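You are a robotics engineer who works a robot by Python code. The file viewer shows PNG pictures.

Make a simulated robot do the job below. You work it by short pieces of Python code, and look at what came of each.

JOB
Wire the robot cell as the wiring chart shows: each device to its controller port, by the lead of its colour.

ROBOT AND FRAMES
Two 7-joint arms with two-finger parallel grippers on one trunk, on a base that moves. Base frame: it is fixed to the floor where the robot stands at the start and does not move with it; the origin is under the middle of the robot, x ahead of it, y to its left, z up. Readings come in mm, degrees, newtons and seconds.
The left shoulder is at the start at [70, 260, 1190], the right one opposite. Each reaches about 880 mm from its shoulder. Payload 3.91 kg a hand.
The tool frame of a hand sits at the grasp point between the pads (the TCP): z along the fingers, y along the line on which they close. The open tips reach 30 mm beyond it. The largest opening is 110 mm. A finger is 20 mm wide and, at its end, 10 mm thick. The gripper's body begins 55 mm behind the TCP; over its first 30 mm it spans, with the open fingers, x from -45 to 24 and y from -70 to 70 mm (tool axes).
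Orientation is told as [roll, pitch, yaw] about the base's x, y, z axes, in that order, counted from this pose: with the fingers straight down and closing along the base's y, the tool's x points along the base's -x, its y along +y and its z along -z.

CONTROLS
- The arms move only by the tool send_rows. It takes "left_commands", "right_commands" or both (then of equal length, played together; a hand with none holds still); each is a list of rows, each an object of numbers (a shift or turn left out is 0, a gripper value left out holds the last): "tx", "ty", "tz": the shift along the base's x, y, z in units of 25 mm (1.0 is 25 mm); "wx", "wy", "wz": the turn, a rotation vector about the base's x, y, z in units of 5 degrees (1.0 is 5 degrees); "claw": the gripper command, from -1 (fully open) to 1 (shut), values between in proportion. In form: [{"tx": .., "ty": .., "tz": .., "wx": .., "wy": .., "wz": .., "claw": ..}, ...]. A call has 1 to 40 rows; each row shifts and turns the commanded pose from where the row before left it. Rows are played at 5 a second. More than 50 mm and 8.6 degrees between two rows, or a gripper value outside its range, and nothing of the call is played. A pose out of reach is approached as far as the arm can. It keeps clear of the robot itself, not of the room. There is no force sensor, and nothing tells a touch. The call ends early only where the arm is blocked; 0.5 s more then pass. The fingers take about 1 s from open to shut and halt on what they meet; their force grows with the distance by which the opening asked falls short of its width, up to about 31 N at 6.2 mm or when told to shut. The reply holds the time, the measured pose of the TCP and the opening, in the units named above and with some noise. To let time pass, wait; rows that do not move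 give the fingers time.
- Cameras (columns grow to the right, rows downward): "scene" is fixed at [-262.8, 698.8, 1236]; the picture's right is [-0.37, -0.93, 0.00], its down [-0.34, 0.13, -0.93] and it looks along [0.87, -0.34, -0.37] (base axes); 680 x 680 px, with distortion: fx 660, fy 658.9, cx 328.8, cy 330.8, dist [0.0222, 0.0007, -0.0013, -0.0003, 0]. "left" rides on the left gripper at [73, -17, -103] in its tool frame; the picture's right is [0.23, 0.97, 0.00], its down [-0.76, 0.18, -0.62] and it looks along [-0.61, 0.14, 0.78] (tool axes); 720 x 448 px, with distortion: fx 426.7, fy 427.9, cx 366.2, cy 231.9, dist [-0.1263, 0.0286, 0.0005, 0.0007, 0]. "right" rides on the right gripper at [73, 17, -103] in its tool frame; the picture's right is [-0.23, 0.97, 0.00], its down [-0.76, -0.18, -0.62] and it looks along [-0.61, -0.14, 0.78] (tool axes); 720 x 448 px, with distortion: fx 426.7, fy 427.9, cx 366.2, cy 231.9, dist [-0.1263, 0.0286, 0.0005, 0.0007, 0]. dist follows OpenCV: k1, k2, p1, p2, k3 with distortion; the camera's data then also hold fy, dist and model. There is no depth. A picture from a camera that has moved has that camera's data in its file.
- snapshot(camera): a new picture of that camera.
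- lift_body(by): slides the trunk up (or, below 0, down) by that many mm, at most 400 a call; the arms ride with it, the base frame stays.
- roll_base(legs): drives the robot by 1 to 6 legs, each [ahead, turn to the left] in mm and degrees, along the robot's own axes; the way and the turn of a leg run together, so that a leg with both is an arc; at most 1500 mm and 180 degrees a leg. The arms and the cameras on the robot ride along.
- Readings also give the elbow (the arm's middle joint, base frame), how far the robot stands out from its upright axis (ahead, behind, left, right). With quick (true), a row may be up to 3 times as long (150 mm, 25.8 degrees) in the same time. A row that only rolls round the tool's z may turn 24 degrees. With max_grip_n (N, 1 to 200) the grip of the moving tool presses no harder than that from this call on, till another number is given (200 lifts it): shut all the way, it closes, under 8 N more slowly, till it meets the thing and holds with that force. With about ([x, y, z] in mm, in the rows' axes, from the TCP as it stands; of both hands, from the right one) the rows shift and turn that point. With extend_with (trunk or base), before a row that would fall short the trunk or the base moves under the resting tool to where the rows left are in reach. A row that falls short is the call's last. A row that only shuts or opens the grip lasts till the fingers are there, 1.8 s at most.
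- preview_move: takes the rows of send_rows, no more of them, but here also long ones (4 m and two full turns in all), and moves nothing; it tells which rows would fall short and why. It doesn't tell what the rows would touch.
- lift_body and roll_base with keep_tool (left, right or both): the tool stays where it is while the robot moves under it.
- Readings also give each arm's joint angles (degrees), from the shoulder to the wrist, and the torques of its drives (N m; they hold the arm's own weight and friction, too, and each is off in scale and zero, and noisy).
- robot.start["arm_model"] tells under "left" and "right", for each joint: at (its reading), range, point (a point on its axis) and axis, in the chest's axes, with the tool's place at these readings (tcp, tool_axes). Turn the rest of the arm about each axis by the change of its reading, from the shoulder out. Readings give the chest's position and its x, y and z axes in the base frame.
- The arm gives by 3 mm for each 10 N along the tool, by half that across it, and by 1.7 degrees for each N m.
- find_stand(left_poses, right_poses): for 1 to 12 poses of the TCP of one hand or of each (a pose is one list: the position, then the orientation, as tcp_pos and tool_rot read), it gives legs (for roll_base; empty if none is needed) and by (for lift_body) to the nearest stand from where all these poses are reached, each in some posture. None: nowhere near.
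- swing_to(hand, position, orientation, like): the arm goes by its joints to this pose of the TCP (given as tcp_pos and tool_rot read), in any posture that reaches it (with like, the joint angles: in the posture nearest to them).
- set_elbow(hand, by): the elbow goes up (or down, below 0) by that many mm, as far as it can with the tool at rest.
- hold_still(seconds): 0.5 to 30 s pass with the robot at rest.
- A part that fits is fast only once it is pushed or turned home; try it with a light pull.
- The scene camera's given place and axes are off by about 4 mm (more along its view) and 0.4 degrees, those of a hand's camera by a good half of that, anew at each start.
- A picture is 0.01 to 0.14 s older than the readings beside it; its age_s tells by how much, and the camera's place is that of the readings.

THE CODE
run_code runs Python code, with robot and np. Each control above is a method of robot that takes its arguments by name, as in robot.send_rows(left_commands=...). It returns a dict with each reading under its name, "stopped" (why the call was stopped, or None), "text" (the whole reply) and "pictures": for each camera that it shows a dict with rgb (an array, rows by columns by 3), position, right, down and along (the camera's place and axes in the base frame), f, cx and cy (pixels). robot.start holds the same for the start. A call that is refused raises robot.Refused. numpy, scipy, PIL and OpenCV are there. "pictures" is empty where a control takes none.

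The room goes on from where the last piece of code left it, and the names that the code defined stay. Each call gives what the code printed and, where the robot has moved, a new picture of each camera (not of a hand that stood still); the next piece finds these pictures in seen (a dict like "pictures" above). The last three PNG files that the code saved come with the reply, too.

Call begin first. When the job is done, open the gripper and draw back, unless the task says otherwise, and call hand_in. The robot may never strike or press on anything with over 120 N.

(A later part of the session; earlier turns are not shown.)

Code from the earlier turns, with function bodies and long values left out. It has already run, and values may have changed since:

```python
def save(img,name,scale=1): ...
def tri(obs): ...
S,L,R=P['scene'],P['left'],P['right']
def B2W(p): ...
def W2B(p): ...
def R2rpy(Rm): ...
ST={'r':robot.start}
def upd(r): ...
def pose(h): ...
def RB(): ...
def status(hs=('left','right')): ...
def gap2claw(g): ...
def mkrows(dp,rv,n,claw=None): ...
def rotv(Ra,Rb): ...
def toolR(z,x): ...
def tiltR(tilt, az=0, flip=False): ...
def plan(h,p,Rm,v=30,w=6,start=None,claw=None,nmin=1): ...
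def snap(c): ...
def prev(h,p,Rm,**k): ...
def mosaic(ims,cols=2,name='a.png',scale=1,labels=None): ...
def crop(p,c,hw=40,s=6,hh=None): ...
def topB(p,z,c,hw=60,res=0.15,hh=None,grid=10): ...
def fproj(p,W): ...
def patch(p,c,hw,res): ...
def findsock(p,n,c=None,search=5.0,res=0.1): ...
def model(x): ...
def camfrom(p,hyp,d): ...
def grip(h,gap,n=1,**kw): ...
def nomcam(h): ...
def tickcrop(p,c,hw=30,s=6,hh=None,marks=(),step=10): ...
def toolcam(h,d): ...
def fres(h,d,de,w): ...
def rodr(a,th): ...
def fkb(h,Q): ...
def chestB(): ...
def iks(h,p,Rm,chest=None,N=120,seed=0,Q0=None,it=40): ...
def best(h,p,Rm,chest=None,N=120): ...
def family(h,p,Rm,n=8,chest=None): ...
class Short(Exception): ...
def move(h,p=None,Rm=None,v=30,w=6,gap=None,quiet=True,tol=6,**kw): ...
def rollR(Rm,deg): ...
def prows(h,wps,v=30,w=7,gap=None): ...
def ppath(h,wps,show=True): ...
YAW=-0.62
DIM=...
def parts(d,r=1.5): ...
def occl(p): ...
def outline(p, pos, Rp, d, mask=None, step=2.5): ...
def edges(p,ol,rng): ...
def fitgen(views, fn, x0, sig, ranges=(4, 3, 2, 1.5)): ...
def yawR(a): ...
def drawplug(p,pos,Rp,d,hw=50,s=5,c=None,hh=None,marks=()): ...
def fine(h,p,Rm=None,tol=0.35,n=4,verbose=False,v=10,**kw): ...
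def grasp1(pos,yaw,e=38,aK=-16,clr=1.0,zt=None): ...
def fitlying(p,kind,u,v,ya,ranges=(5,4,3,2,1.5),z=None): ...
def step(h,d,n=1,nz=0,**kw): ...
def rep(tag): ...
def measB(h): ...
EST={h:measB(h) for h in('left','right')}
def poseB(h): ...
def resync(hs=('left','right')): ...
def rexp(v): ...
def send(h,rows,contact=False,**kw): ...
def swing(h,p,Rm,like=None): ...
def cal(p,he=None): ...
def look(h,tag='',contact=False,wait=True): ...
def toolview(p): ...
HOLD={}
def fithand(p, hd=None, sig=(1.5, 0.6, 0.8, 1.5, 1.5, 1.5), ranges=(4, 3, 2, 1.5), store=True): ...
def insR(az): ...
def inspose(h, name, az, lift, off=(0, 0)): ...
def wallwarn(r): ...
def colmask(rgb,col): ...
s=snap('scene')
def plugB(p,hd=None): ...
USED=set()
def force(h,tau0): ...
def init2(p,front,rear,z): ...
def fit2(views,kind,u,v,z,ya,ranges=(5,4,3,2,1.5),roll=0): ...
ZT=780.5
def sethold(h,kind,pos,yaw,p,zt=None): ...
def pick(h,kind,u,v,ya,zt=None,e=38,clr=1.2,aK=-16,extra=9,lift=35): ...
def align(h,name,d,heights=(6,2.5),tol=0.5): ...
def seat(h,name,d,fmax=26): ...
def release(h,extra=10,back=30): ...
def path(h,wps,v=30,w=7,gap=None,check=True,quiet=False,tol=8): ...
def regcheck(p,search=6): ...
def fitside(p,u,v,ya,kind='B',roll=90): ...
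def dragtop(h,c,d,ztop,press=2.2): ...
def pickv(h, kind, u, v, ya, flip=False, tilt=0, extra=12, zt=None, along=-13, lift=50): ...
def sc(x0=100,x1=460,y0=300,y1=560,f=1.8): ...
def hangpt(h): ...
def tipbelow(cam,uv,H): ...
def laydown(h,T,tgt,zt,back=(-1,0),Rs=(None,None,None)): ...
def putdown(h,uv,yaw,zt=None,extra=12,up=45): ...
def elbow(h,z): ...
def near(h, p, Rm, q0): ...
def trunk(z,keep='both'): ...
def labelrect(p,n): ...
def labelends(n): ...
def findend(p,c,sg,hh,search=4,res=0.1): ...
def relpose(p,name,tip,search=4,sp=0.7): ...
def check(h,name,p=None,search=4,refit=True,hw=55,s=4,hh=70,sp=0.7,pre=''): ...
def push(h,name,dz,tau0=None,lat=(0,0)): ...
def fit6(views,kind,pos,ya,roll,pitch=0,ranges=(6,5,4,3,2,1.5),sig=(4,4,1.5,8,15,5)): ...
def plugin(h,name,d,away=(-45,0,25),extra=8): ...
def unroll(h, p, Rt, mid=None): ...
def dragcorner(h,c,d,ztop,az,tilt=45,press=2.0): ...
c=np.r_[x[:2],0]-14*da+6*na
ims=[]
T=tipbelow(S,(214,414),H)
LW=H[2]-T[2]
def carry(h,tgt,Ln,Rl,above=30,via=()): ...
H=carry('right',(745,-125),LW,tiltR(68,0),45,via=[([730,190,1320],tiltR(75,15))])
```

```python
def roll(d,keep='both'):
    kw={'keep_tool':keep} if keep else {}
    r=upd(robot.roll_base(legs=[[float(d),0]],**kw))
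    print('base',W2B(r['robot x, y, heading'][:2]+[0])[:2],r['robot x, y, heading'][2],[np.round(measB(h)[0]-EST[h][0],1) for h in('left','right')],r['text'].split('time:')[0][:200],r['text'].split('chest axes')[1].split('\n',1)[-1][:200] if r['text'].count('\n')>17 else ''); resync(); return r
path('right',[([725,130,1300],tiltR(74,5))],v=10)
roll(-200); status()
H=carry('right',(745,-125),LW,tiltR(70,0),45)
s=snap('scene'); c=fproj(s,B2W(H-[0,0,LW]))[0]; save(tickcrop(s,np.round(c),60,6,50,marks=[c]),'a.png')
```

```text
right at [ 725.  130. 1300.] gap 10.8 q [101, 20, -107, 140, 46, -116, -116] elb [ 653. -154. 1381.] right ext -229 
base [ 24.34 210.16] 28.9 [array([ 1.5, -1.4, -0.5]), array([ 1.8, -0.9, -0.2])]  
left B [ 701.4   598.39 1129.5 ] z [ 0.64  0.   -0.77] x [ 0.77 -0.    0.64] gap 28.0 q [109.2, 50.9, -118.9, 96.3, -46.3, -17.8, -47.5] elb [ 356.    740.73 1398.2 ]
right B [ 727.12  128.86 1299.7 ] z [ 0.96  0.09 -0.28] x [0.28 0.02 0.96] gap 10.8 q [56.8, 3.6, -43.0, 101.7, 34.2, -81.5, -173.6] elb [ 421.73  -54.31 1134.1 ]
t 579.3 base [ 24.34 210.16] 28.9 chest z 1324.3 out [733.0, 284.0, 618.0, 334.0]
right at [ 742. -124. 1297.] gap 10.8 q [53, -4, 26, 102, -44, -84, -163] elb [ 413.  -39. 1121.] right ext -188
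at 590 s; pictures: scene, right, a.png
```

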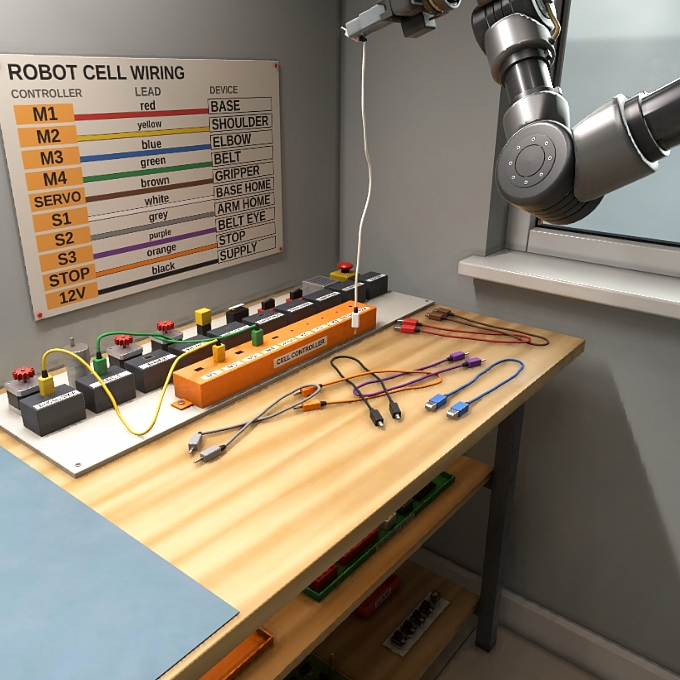

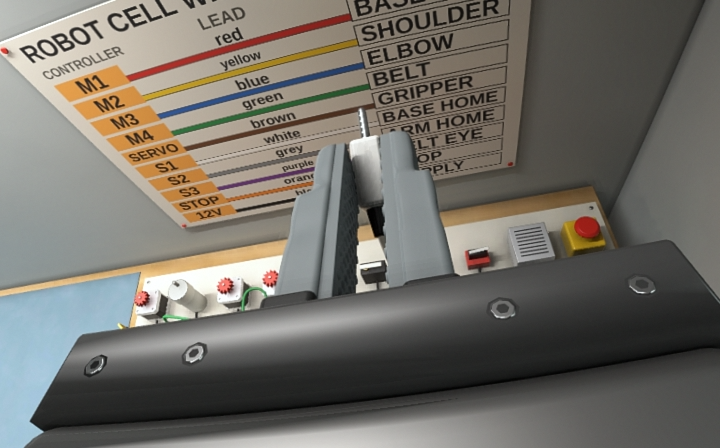

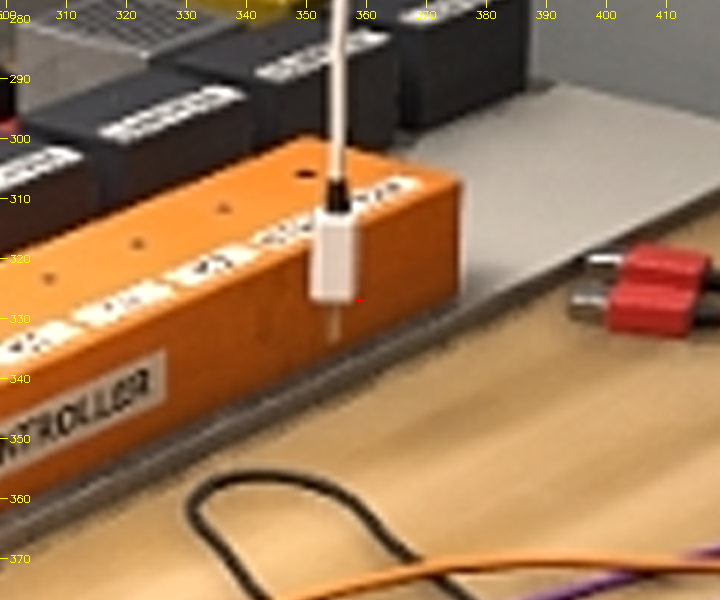

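```python
T=tipbelow(S,(354.5,334),H); print(T)
laydown('right',T,(755,-120),ZT,Rs=(tiltR(66,0),tiltR(62,0),tiltR(58,0)))
ims=[sc(220,580,230,490)]
Rn=tiltR(50,0)
path('right',[([640,-120,1030],Rn),([670,-125,990],rollR(Rn,90)),([710,-125,960],tiltR(42,0,True))],v=15); ims.append(sc(220,580,230,490))
mosaic(ims,2,'a.png')
```

```text
[ 751.96 -119.49  811.2 ]
right at [ 594. -124. 1142.] gap 10.8 q [70, 59, -66, 129, -67, -54, -42] elb [ 301. -361. 1263.] right ext -433 
right at [ 710. -125.  960.] gap 10.8 q [35, 28, -19, 84, -47, -57, 66] elb [ 309. -217. 1061.] right ext -293
at 609 s; pictures: scene, right, a.png
```

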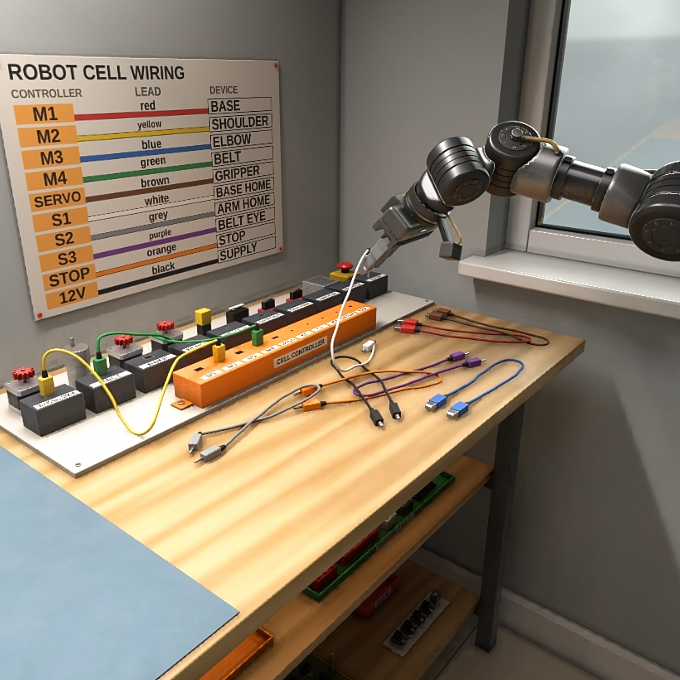

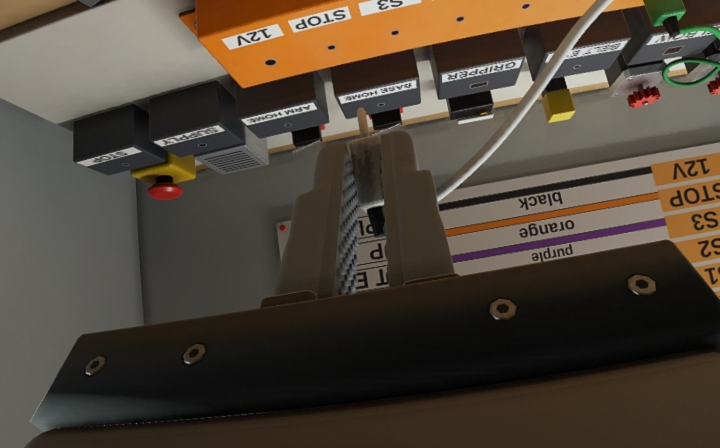

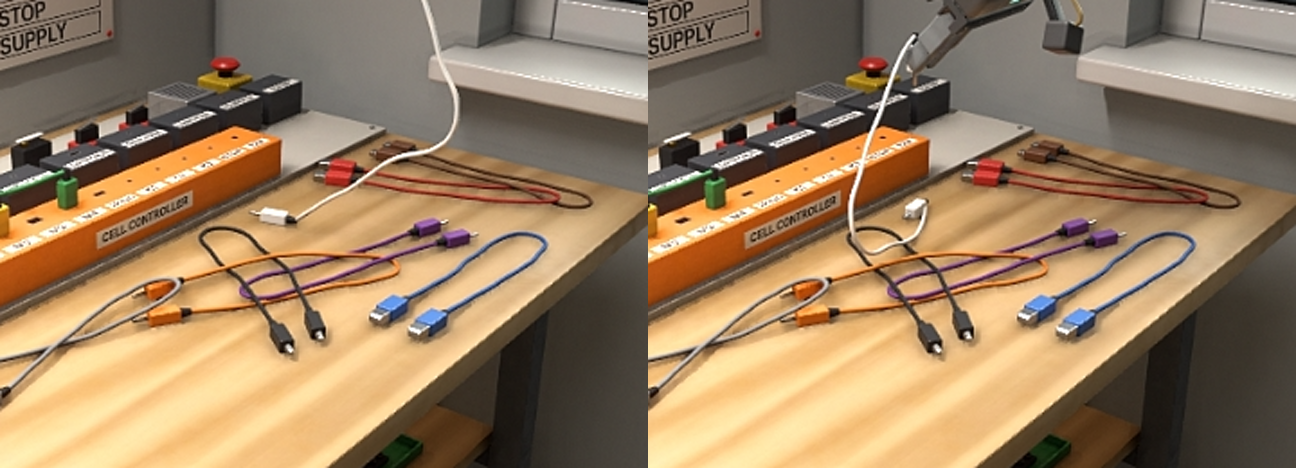

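```python
roll(201)
pi,Ri=inspose('right','BASE HOME',YAW,50)
path('right',[([800,-125,945],Ri),(pi,Ri)],v=20)
move('right',inspose('right','BASE HOME',YAW,14)[0],Ri,v=10)
d,ok,im,p=check('right','BASE HOME',search=6,sp=1.5); save(im,'a.png',1.5)
```

```text
base [232.23 208.81] 28.8 [array([ 0.6,  0.5, -0.7]), array([ 0.6, -0.6,  0.1])]  
right at [ 883. -126.  924.] gap 10.8 q [29, 30, -23, 88, -40, -55, 66] elb [ 484. -235. 1047.] right ext -311 
BASE HOME id171 TIP [ 0.45  1.24 13.5 ] corr [ 0.3  0.2 -0.3] socks 3* labs 4 rms 0.7 slip [0.3 0.1]
at 618 s; pictures: scene, right, a.png
```

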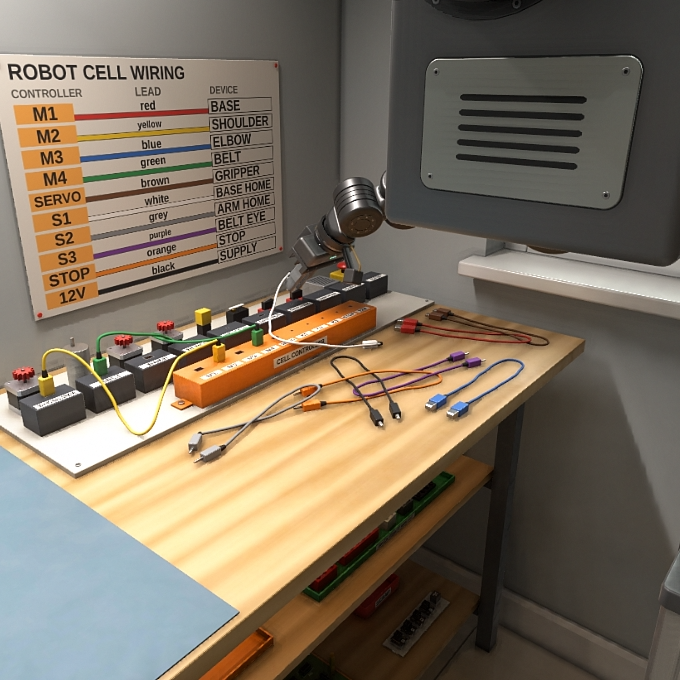

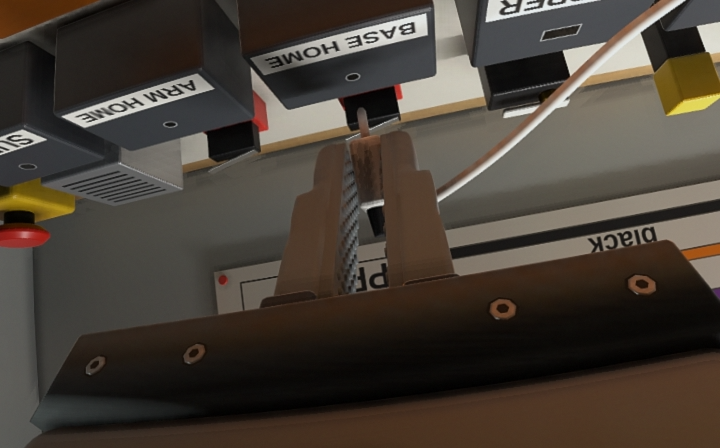

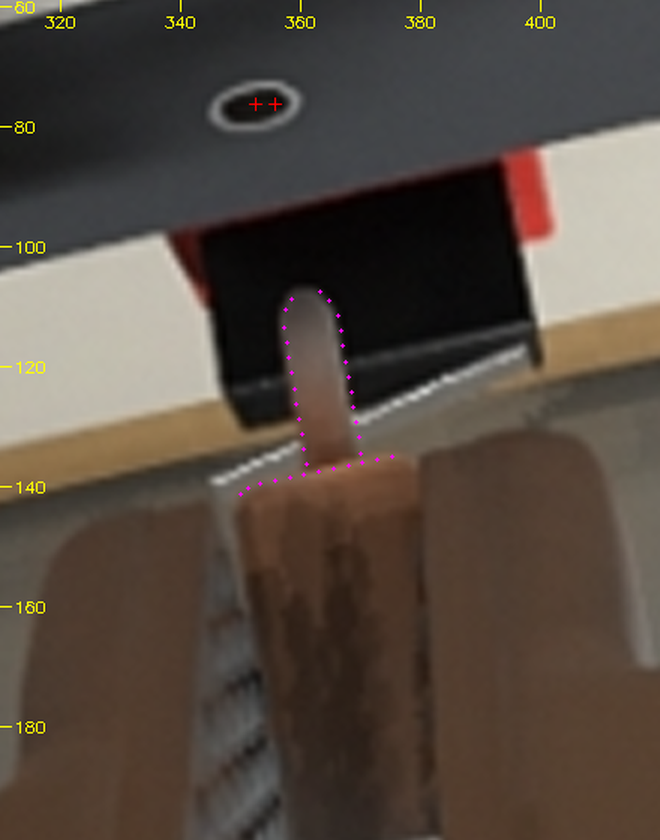

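```python
a=plugin('right','BASE HOME',d)
```

```text
BASE HOME id172 TIP [ 0.44 -0.34  6.58] corr [0.7 0.4 0.7] socks 2* labs 5 rms 0.4 slip [0.3 0.1]
BASE HOME id173 TIP [-0.15  0.61  2.33] corr [ 0.2 -0.1 -0.5] socks 1 labs 5 rms 0.5 slip [0.2 0.1]
BASE HOME id174 TIP [-0.18  0.48  2.37] corr [ 0.1  0.  -0.5] socks 1 labs 5 rms 0.4 slip [0.2 0.1]
BASE HOME id175 TIP [ 0.7  -0.27  2.28] corr [ 0.7 -0.1 -0.1] socks 2 labs 5 rms 0.4 slip [0.2 0.1]
BASE HOME id176 TIP [ 0.64 -0.23  2.23] corr [ 0.8 -0.1 -0.1] socks 2 labs 5 rms 0.4 slip [0.2 0.1]
  lag [1.3 1.9 0.8] F [-1.  2.  1.] BASE HOME id177 TIP [-0.3   0.3  -2.09] corr [-0.6 -0.1 -0.1] socks 1 labs 5 rms 0.4 slip [0.2 0.1]
  lag [-0.4  2.4  1.8] F [-1.  1.  4.] BASE HOME id178 TIP [-0.33  0.28 -3.73] corr [ 0.9 -0.7  0.2] socks 0 labs 5 rms 0.5 slip [0.2 0.1]
  lag [0.6 1.8 1.7] F [-1.  0.  4.] BASE HOME id179 TIP [-0.25  0.31 -7.06] corr [0.1 0.1 0. ] socks 0 labs 5 rms 0.4 slip [0.2 0. ]
  lag [0.4 1.8 3.6] F [-1.  1.  6.] BASE HOME id180 TIP [-0.19  0.27 -8.18] corr [ 0.2 -0.  -0.1] socks 0 labs 5 rms 0.6 slip [0.2 0.1]
  lag [0.3 2.1 4.5] F [-3.  1. 10.] BASE HOME id181 TIP [-0.09  0.25 -9.33] corr [ 0.2 -0.2  0.8] socks 1 labs 5 rms 0.5 slip [0.2 0. ]
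  lag [0.6 2.1 5.2] F [-3.  2. 11.] BASE HOME id182 TIP [ -0.09   0.26 -12.45] corr [-0.1 -0.4 -0.1] socks 0 labs 5 rms 0.6 slip [ 0.2 -0.1]
  lag [-0.1  1.7  7.1] F [-3.  1. 12.] BASE HOME id183 TIP [ -0.18   0.33 -13.67] corr [ 0.4  0.1 -0.3] socks 0 labs 5 rms 0.5 slip [0.2 0. ]
  lag [-0.1  2.   7.2] F [-7.  1. 17.] BASE HOME id184 TIP [ -0.01   0.26 -13.81] corr [ 0.5 -0.2  0.5] socks 0 labs 5 rms 0.5 slip [0.2 0. ]
  lag [ 0.7  1.9 -2.2] F [  2.   1. -10.] BASE HOME id185 TIP [ -0.33   0.3  -13.73] corr [ 0.6 -0.2  0.1] socks 0 labs 5 rms 0.5 slip [0.3 0. ]
SEATED BASE HOME home -13.81 on pull -13.73
at 640 s; pictures: scene, right, a.png
```

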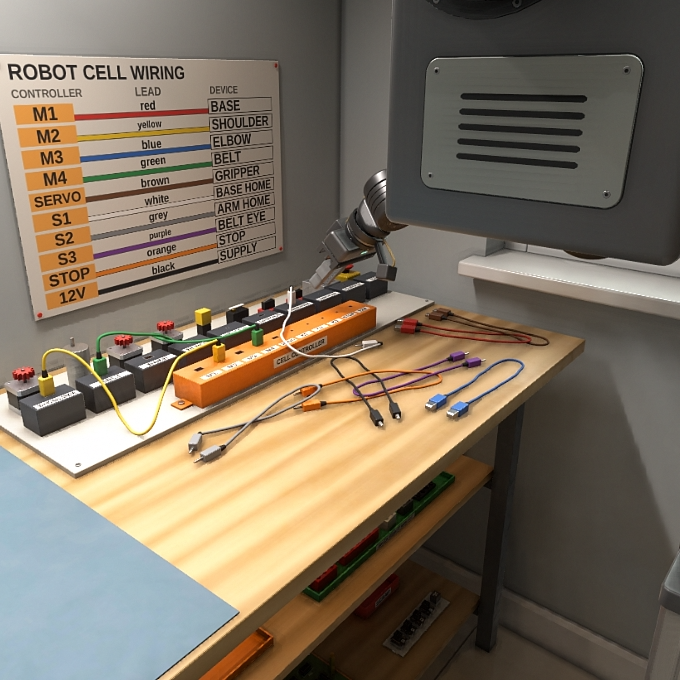

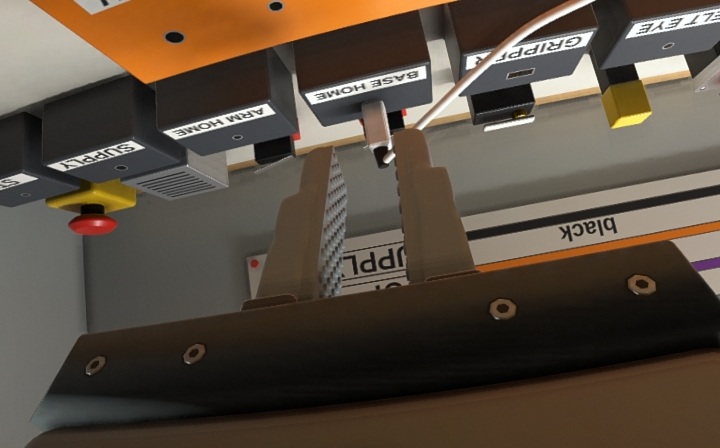

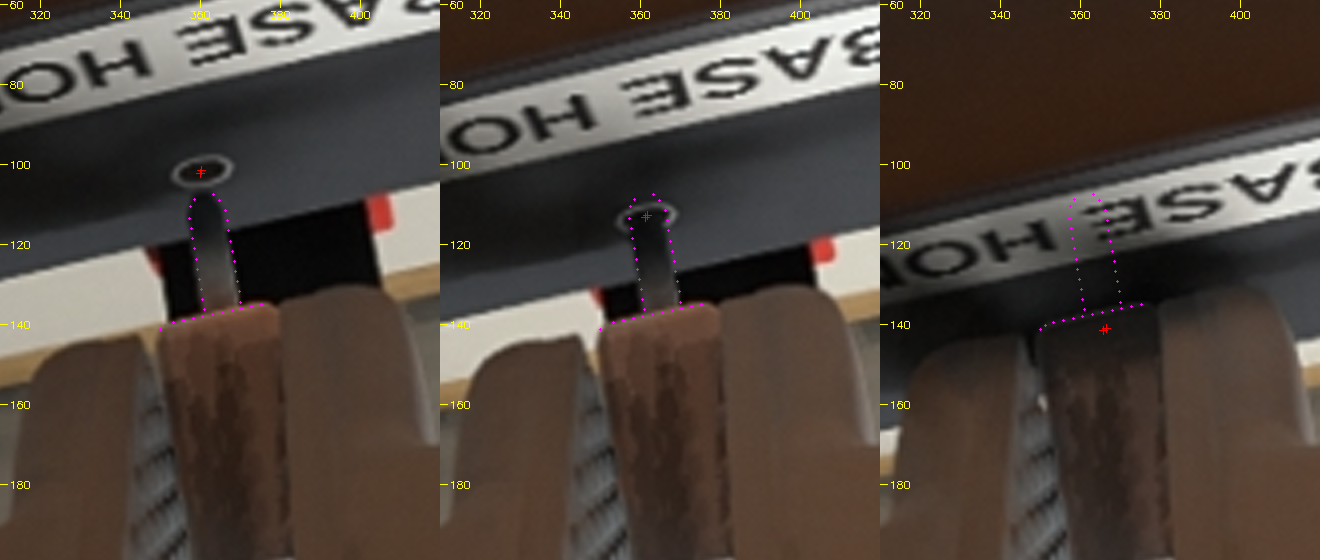

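```python
def unroll(h,p,Rt,mid=None):
    p0,Rn=poseB(h); sg=1 if h=='left' else -1
    path(h,[(p0+[-25,0,60] if mid is None else mid,tiltR(45,0,True)),(None,rollR(tiltR(45,0,True),sg*90)),(p,Rt)],gap=100)
unroll('right',[730,-130,920],tiltR(40,0),mid=[790,-140,990])
a=look('right'); save(topB(a,790,(760,-110),160,0.25,100),'a.png')
```

```text
right at [ 730. -130.  920.] gap 99.9 q [28, 55, -50, 117, -40, -56, -78] elb [ 421. -353. 1127.] right ext -430
at 647 s; pictures: scene, right, a.png
```

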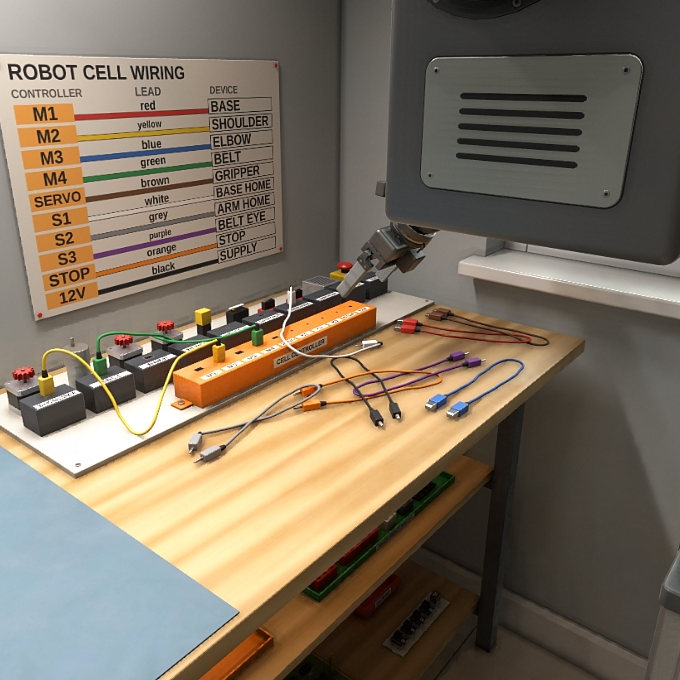

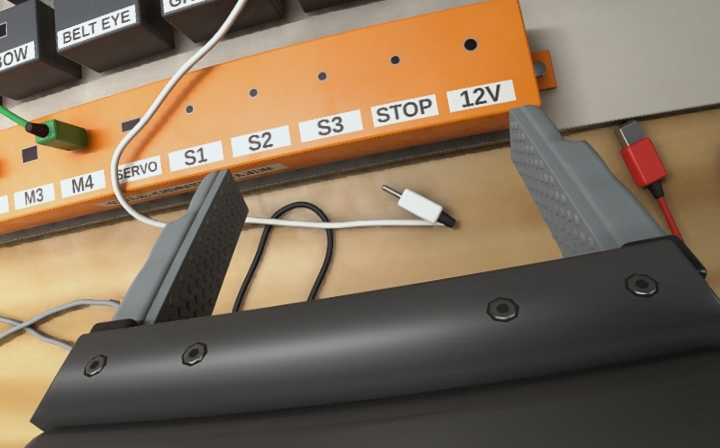

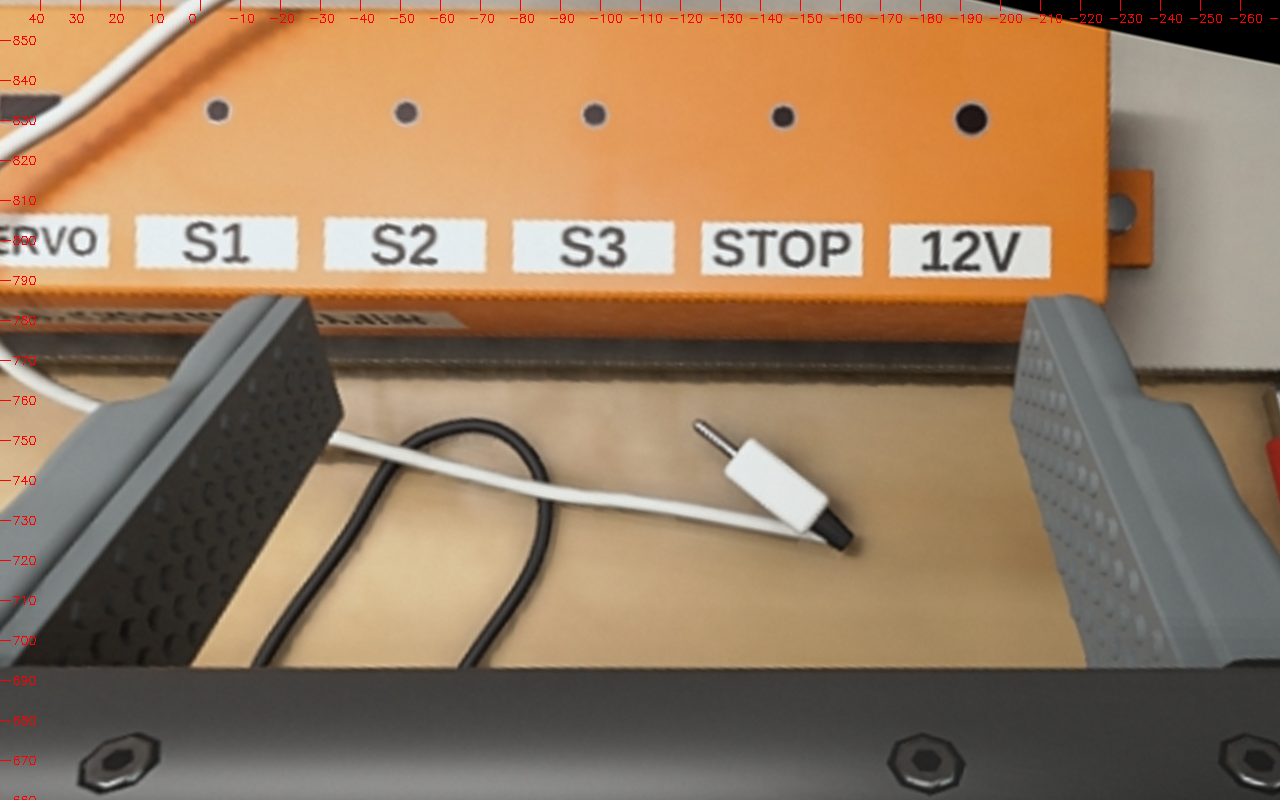

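```python
def pickv(h,kind,u,v,ya,flip=False,tilt=0,extra=10,zt=None,along=-13,lift=40,clr=2):
    zt=zt or ZT; x=np.array([u,v,ya],float)
    def gp(x):
        Rm=tiltR(tilt,x[2],flip); c=np.r_[x[:2],0]+along*yawR(x[2])[:,0]; c[2]=zt+clr+10*abs(np.sin(np.radians(tilt))); return c-30*Rm[:,2],Rm
    G,Rm=gp(x); path(h,[(G+[0,0,60],Rm),(G+[0,0,22],Rm,12)],gap=DIM[kind]['W']+extra+10)
    p=look(h); x2,er,im=fitlying(p,kind,*x,z=zt+DIM[kind]['H']/2); print('  lying',x2,round(er,2))
    if np.linalg.norm(x2[:2]-x[:2])>5 or abs(x2[2]-x[2])>10: save(im,'a.png',1.5); raise Short('plug not where expected')
    x=x2; G,Rm=gp(x); move(h,G+[0,0,13],Rm,v=5,gap=DIM[kind]['W']+extra); move(h,G+[0,0,6],Rm,v=4,tol=3); move(h,G,Rm,v=4,tol=3)
    p=look(h); sethold(h,kind,x[:2],x[2],p,zt); grip(h,DIM[kind]['W']+1); r=grip(h,0,2); print('  gap',r[h+'_finger_gap'])
    if abs(r[h+'_finger_gap']-DIM[kind]['W']+1.2)>2: raise Short('bad grip')
    move(h,poseB(h)[0]+[0,0,lift],v=10); return im
def hoverfit(h,kind,u,v,ya,zt=None,e=38,up=60):
    G,RG=grasp1([u,v],ya,e,zt=zt); ppath(h,[(G+[0,0,up],RG),(G,RG)]); path(h,[(G+[0,0,up],RG)],gap=45)
    p=look(h); x,er,im=fitlying(p,kind,u,v,ya,z=(zt or ZT)+DIM[kind]['H']/2); print(x,er); return x,im,p
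x,e,im0=fitlying(a,'J',746,-134,49); print(x,e)
im1=pickv('right','J',*x,tilt=10,along=-10,clr=4.5,lift=25)
putdown('right',(722,-170),-5)
x,im,p=hoverfit('right','J',722,-170,-5); mosaic([im0,im1,im],3,'a.png')
```

```text
[ 746.57 -134.2    50.77] 0.8230774800975426
right at [ 737. -146.  838.] gap 32.0 q [52, 46, -70, 84, -67, -20, -116] elb [ 519. -308. 1154.] right ext -383 
  lying [ 746.34 -134.32   52.02] 0.87
  gap 10.9
8 every row is in reach
right at [ 689. -167.  868.] gap 44.8 q [19, 60, -75, 114, 32, -50, -120] elb [ 367. -365. 1123.] right ext -437 
[ 723.16 -169.12   -4.55] 0.6153114941229333
at 665 s; pictures: scene, right, a.png
```

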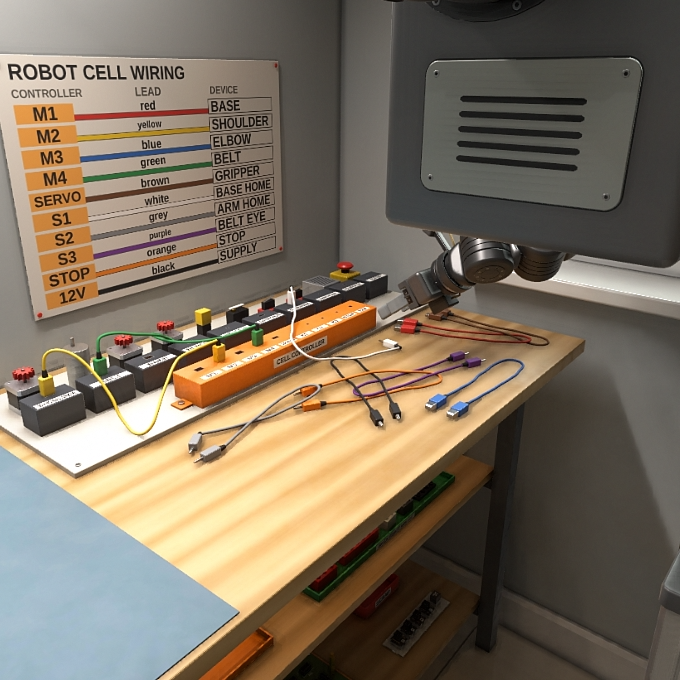

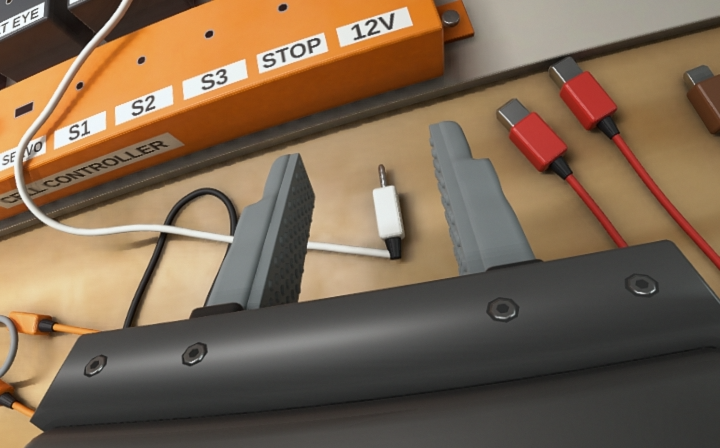

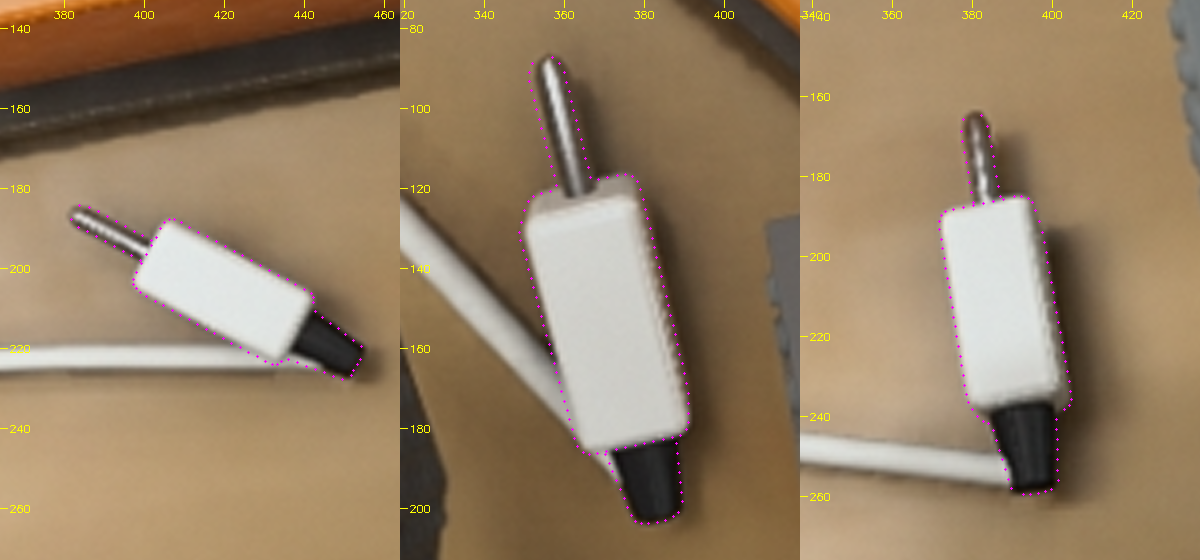

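```python
ims=pick('right','J',*x)
p0,Rn=poseB('right'); pi,Ri=inspose('right','S1',YAW,50)
path('right',[([690,-150,930],None),([700,-120,970],rollR(Rn,90)),([720,-70,980],Ri)],v=20); s1=sc(150,510,220,480)
path('right',[([790,-30,960],Ri),(pi,Ri)],v=15); s2=sc(150,510,220,480)
move('right',inspose('right','S1',YAW,14)[0],Ri,v=10)
d,ok,im,p=check('right','S1'); mosaic(ims+[im],3,'a.png'); mosaic([s1,s2],2,'b.png')
```

```text
lying [ 723.48 -169.15   -4.77] 0.4 tool-G [ 0.48  0.14 21.62]
  lying [ 723.05 -169.     -5.01] 0.4 tool-G [0.24 0.42 7.66]
  lying [ 723.27 -169.53   -4.93] 0.33 tool-G [-0.44 -0.16  0.2 ]
  held gap 10.8 shift [-0.02 -0.03 -0.01 -0.   -0.    0.11] 0.27 [ 3.81  0.   40.32]
right at [720. -70. 980.] gap 10.8 q [75, 47, -98, 127, -69, -56, 162] elb [ 562. -310. 1244.] right ext -376 
right at [794. -24. 927.] gap 10.8 q [69, 38, -97, 106, -50, -54, 140] elb [ 589. -264. 1209.] right ext -328 
S1 id195 TIP [ 0.48  2.11 14.15] corr [-0.   0.7  0.1] socks 6* labs 5 rms 0.4 slip [-0.2 -0.1]
at 682 s; pictures: scene, right, a.png, b.png
```

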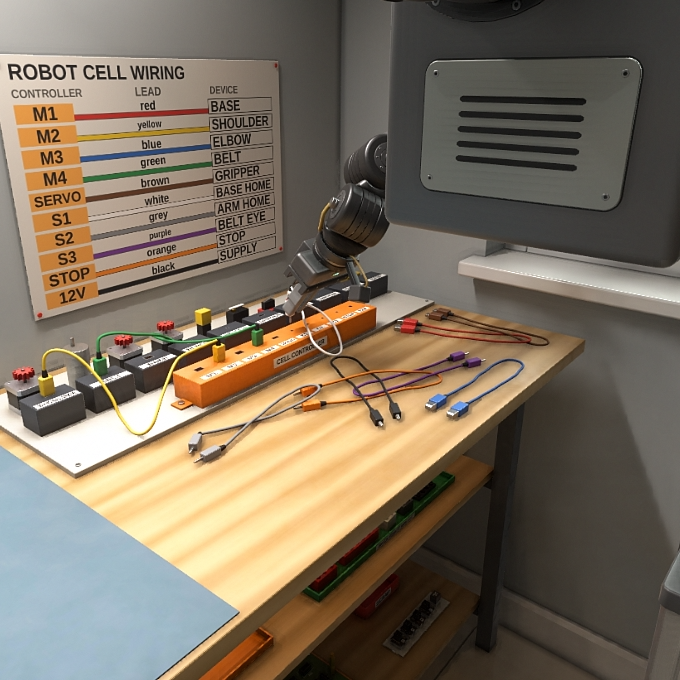

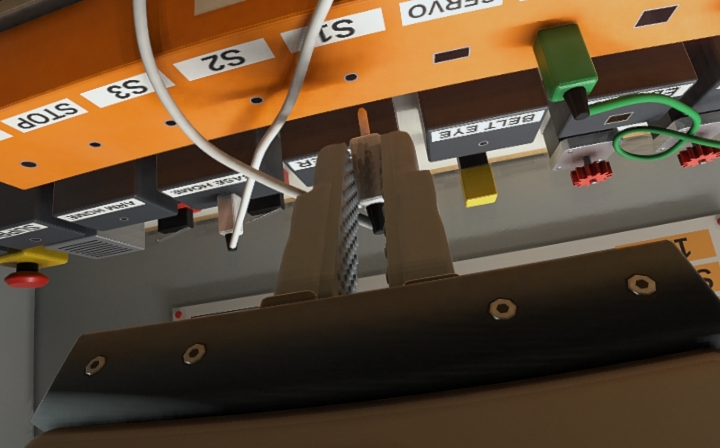

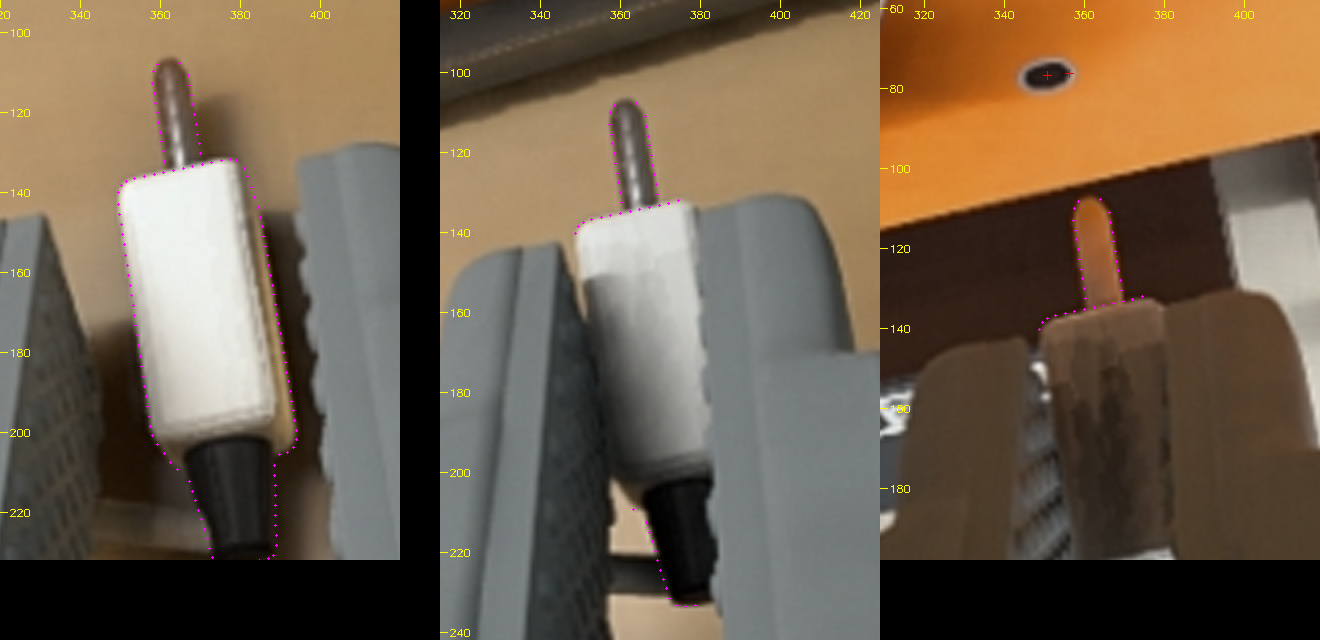

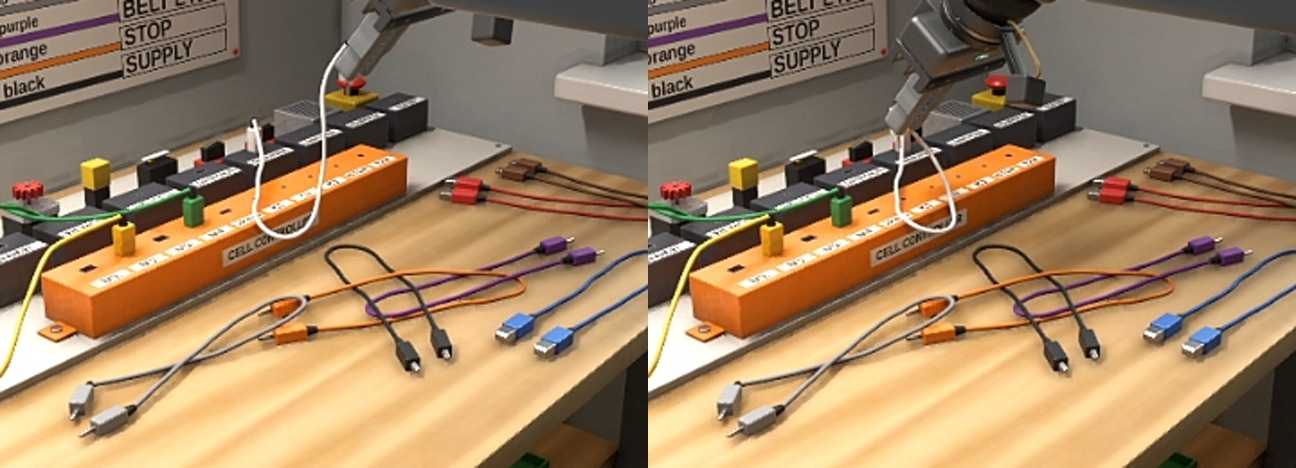

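```python
def seat(h,name,d,fmax=26):
    tl=DIM[HOLD[h]['kind']]['tl']; tau0=np.array(ST['r'][h+'_joint torques']); ims=[]
    cmd=d[2]; dz=d[2]+3.0
    d,ok,im,p=push(h,name,dz,tau0); cmd-=dz; ims.append(im)
    if d[2]>-0.9:
        d,ok,im,p=push(h,name,2,tau0); cmd-=2; ims.append(im)
        if d[2]>-1.2:
            push(h,name,cmd-3,tau0); mosaic(ims,3,'a.png'); raise Short('tip did not enter')
    while d[2]>-(tl-0.8):
        if force(h,tau0)[2]>fmax or d[2]-cmd>15:
            ims.append(im); push(h,name,cmd-d[2],tau0); mosaic(ims,3,'a.png'); raise Short('stuck')
        dz=4.5 if d[2]>-5 and d[2]-cmd<4 else 3
        d,ok,im,p=push(h,name,dz,tau0); cmd-=dz
    dz=max(1.0,7.5-(d[2]-cmd)); d,ok,im,p=push(h,name,dz,tau0); cmd-=dz; home=d[2]
    dz=cmd-home-2.0; d,ok,im,p=push(h,name,dz,tau0); cmd-=dz; ims.append(im); pulled=d[2]
    if pulled>home+0.7: mosaic(ims,3,'a.png'); raise Short('came up on pull')
    send(h,mkrows(B2W([0,0,-3.0]),[0,0,0],2),contact=True)
    print('SEATED',name,'home',round(home,2),'on pull',round(pulled,2)); USED.add(name)
    return ims
a=plugin('right','S1',d,away=(-20,0,45))
```

```text
S1 id196 TIP [-0.09  0.51  6.01] corr [ 0.1  0.6 -0.4] socks 5* labs 6 rms 0.4 slip [-0.2 -0.1]
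S1 id197 TIP [-0.04 -0.26  2.31] corr [ 0.   0.7 -0.4] socks 4 labs 8 rms 0.5 slip [-0.2 -0.1]
  lag [-0.9  3.   1.5] F [ 1.  0. -2.] S1 id198 TIP [-0.86  0.15 -2.29] corr [ 0.3 -0.9 -1.1] socks 5 labs 9 rms 0.5 slip [-0.4 -0.1]
  lag [-0.7  1.5  1.1] F [0. 1. 1.] S1 id199 TIP [-0.81  0.15 -6.11] corr [ 0.3  0.7 -0. ] socks 5 labs 10 rms 0.5 slip [-0.3 -0.1]
  lag [-1.3  1.8  2.2] F [-2.  0.  6.] S1 id200 TIP [-0.89  0.12 -7.91] corr [0.6 0.4 0.1] socks 4 labs 12 rms 0.5 slip [-0.3 -0.1]
  lag [-1.3  2.7  4. ] F [-2. -0.  9.] S1 id201 TIP [-0.9   0.14 -8.88] corr [ 0.3 -0.5  0.2] socks 4 labs 12 rms 0.6 slip [-0.2 -0.1]
  lag [-0.7  2.2  4.3] F [-2. -1. 10.] S1 id202 TIP [ -0.86   0.13 -12.36] corr [-0.1 -0.1 -0.5] socks 4 labs 12 rms 0.5 slip [-0.1 -0.2]
  lag [-0.7  1.8  4.8] F [-2. -1. 12.] S1 id203 TIP [ -0.86   0.14 -13.95] corr [-0.2  0.3  0.3] socks 4 labs 12 rms 0.6 slip [-0.2 -0.1]
  lag [-1.4  2.5  6.5] F [-3. -2. 17.] S1 id204 TIP [ -0.85   0.14 -13.97] corr [ 0.3 -0.3  0.5] socks 4 labs 12 rms 0.6 slip [-0.2 -0.1]
  lag [-0.3  2.4 -2.4] F [-1.  2. -6.] S1 id205 TIP [ -0.95   0.11 -13.9 ] corr [ 0.  -0.5  0.4] socks 4 labs 12 rms 0.5 slip [-0.2 -0.1]
SEATED S1 home -13.97 on pull -13.9
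at 701 s; pictures: scene, right, a.png
```

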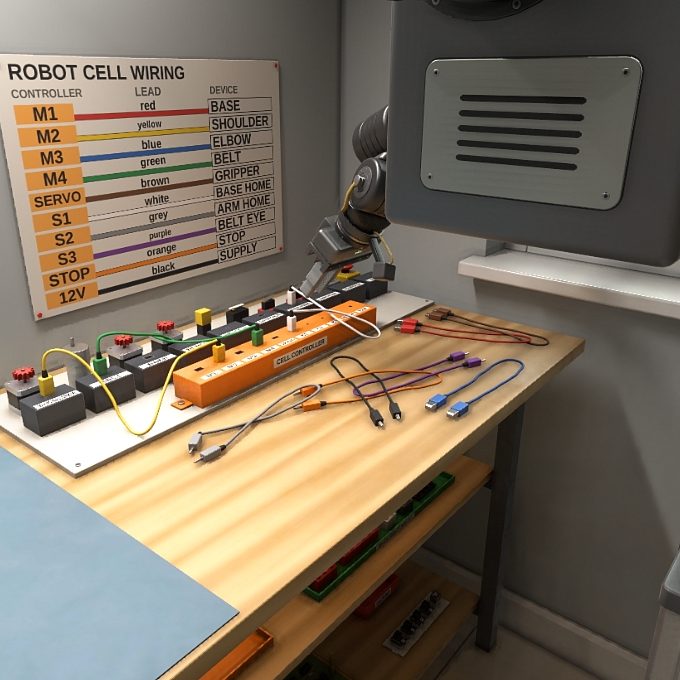

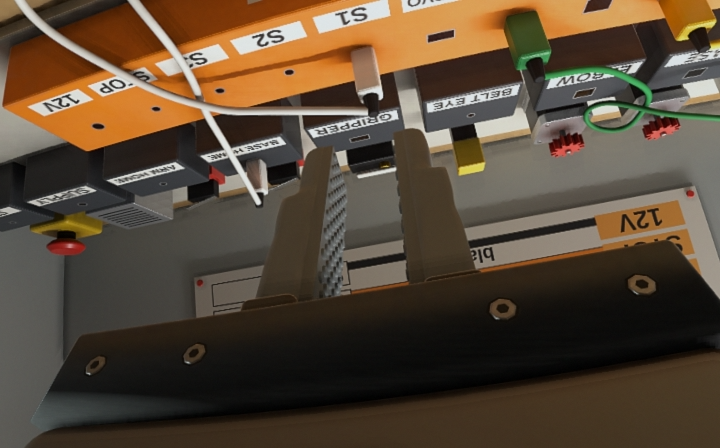

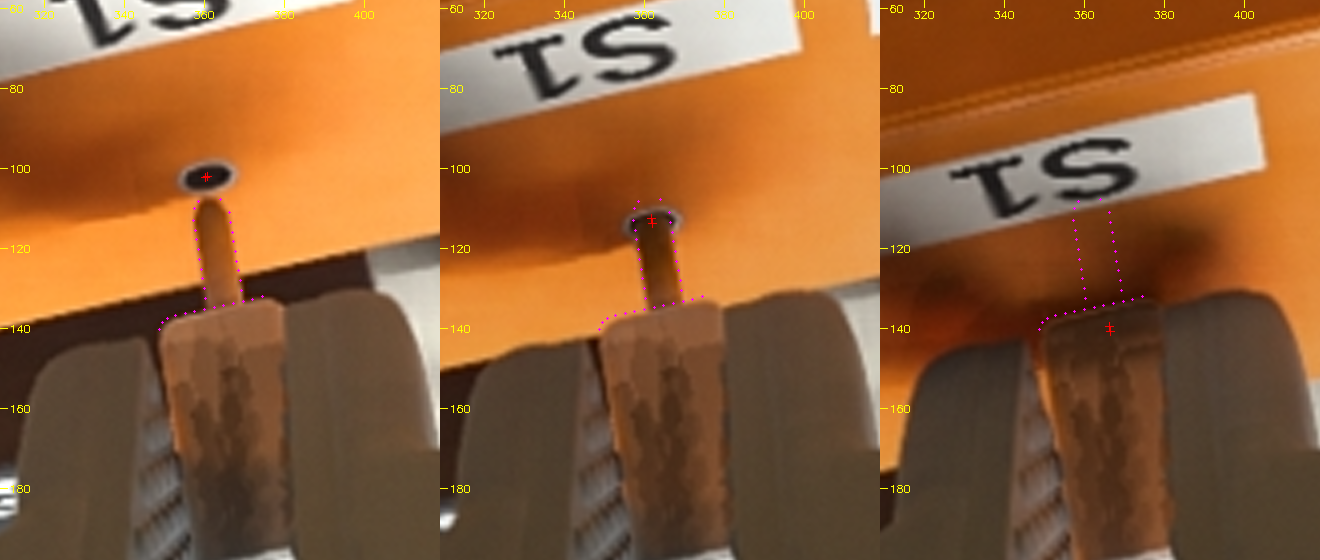

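```python
unroll('right',[720,-200,960],tiltR(40,-25),mid=[770,-40,1010])
path('right',[([690,-260,910],tiltR(38,-30))])
a=look('right'); save(topB(a,790,(660,-320),120,0.3,140),'a.png')
```

```text
right at [ 720. -200.  960.] gap 100.2 q [84, 55, -117, 120, -58, -58, -7] elb [ 530. -351. 1289.] right ext -422 
right at [ 690. -260.  910.] gap 100.2 q [77, 64, -119, 115, -36, -58, -27] elb [ 471. -384. 1265.] right ext -458 NEAR WALL
at 709 s; pictures: scene, right, a.png
```

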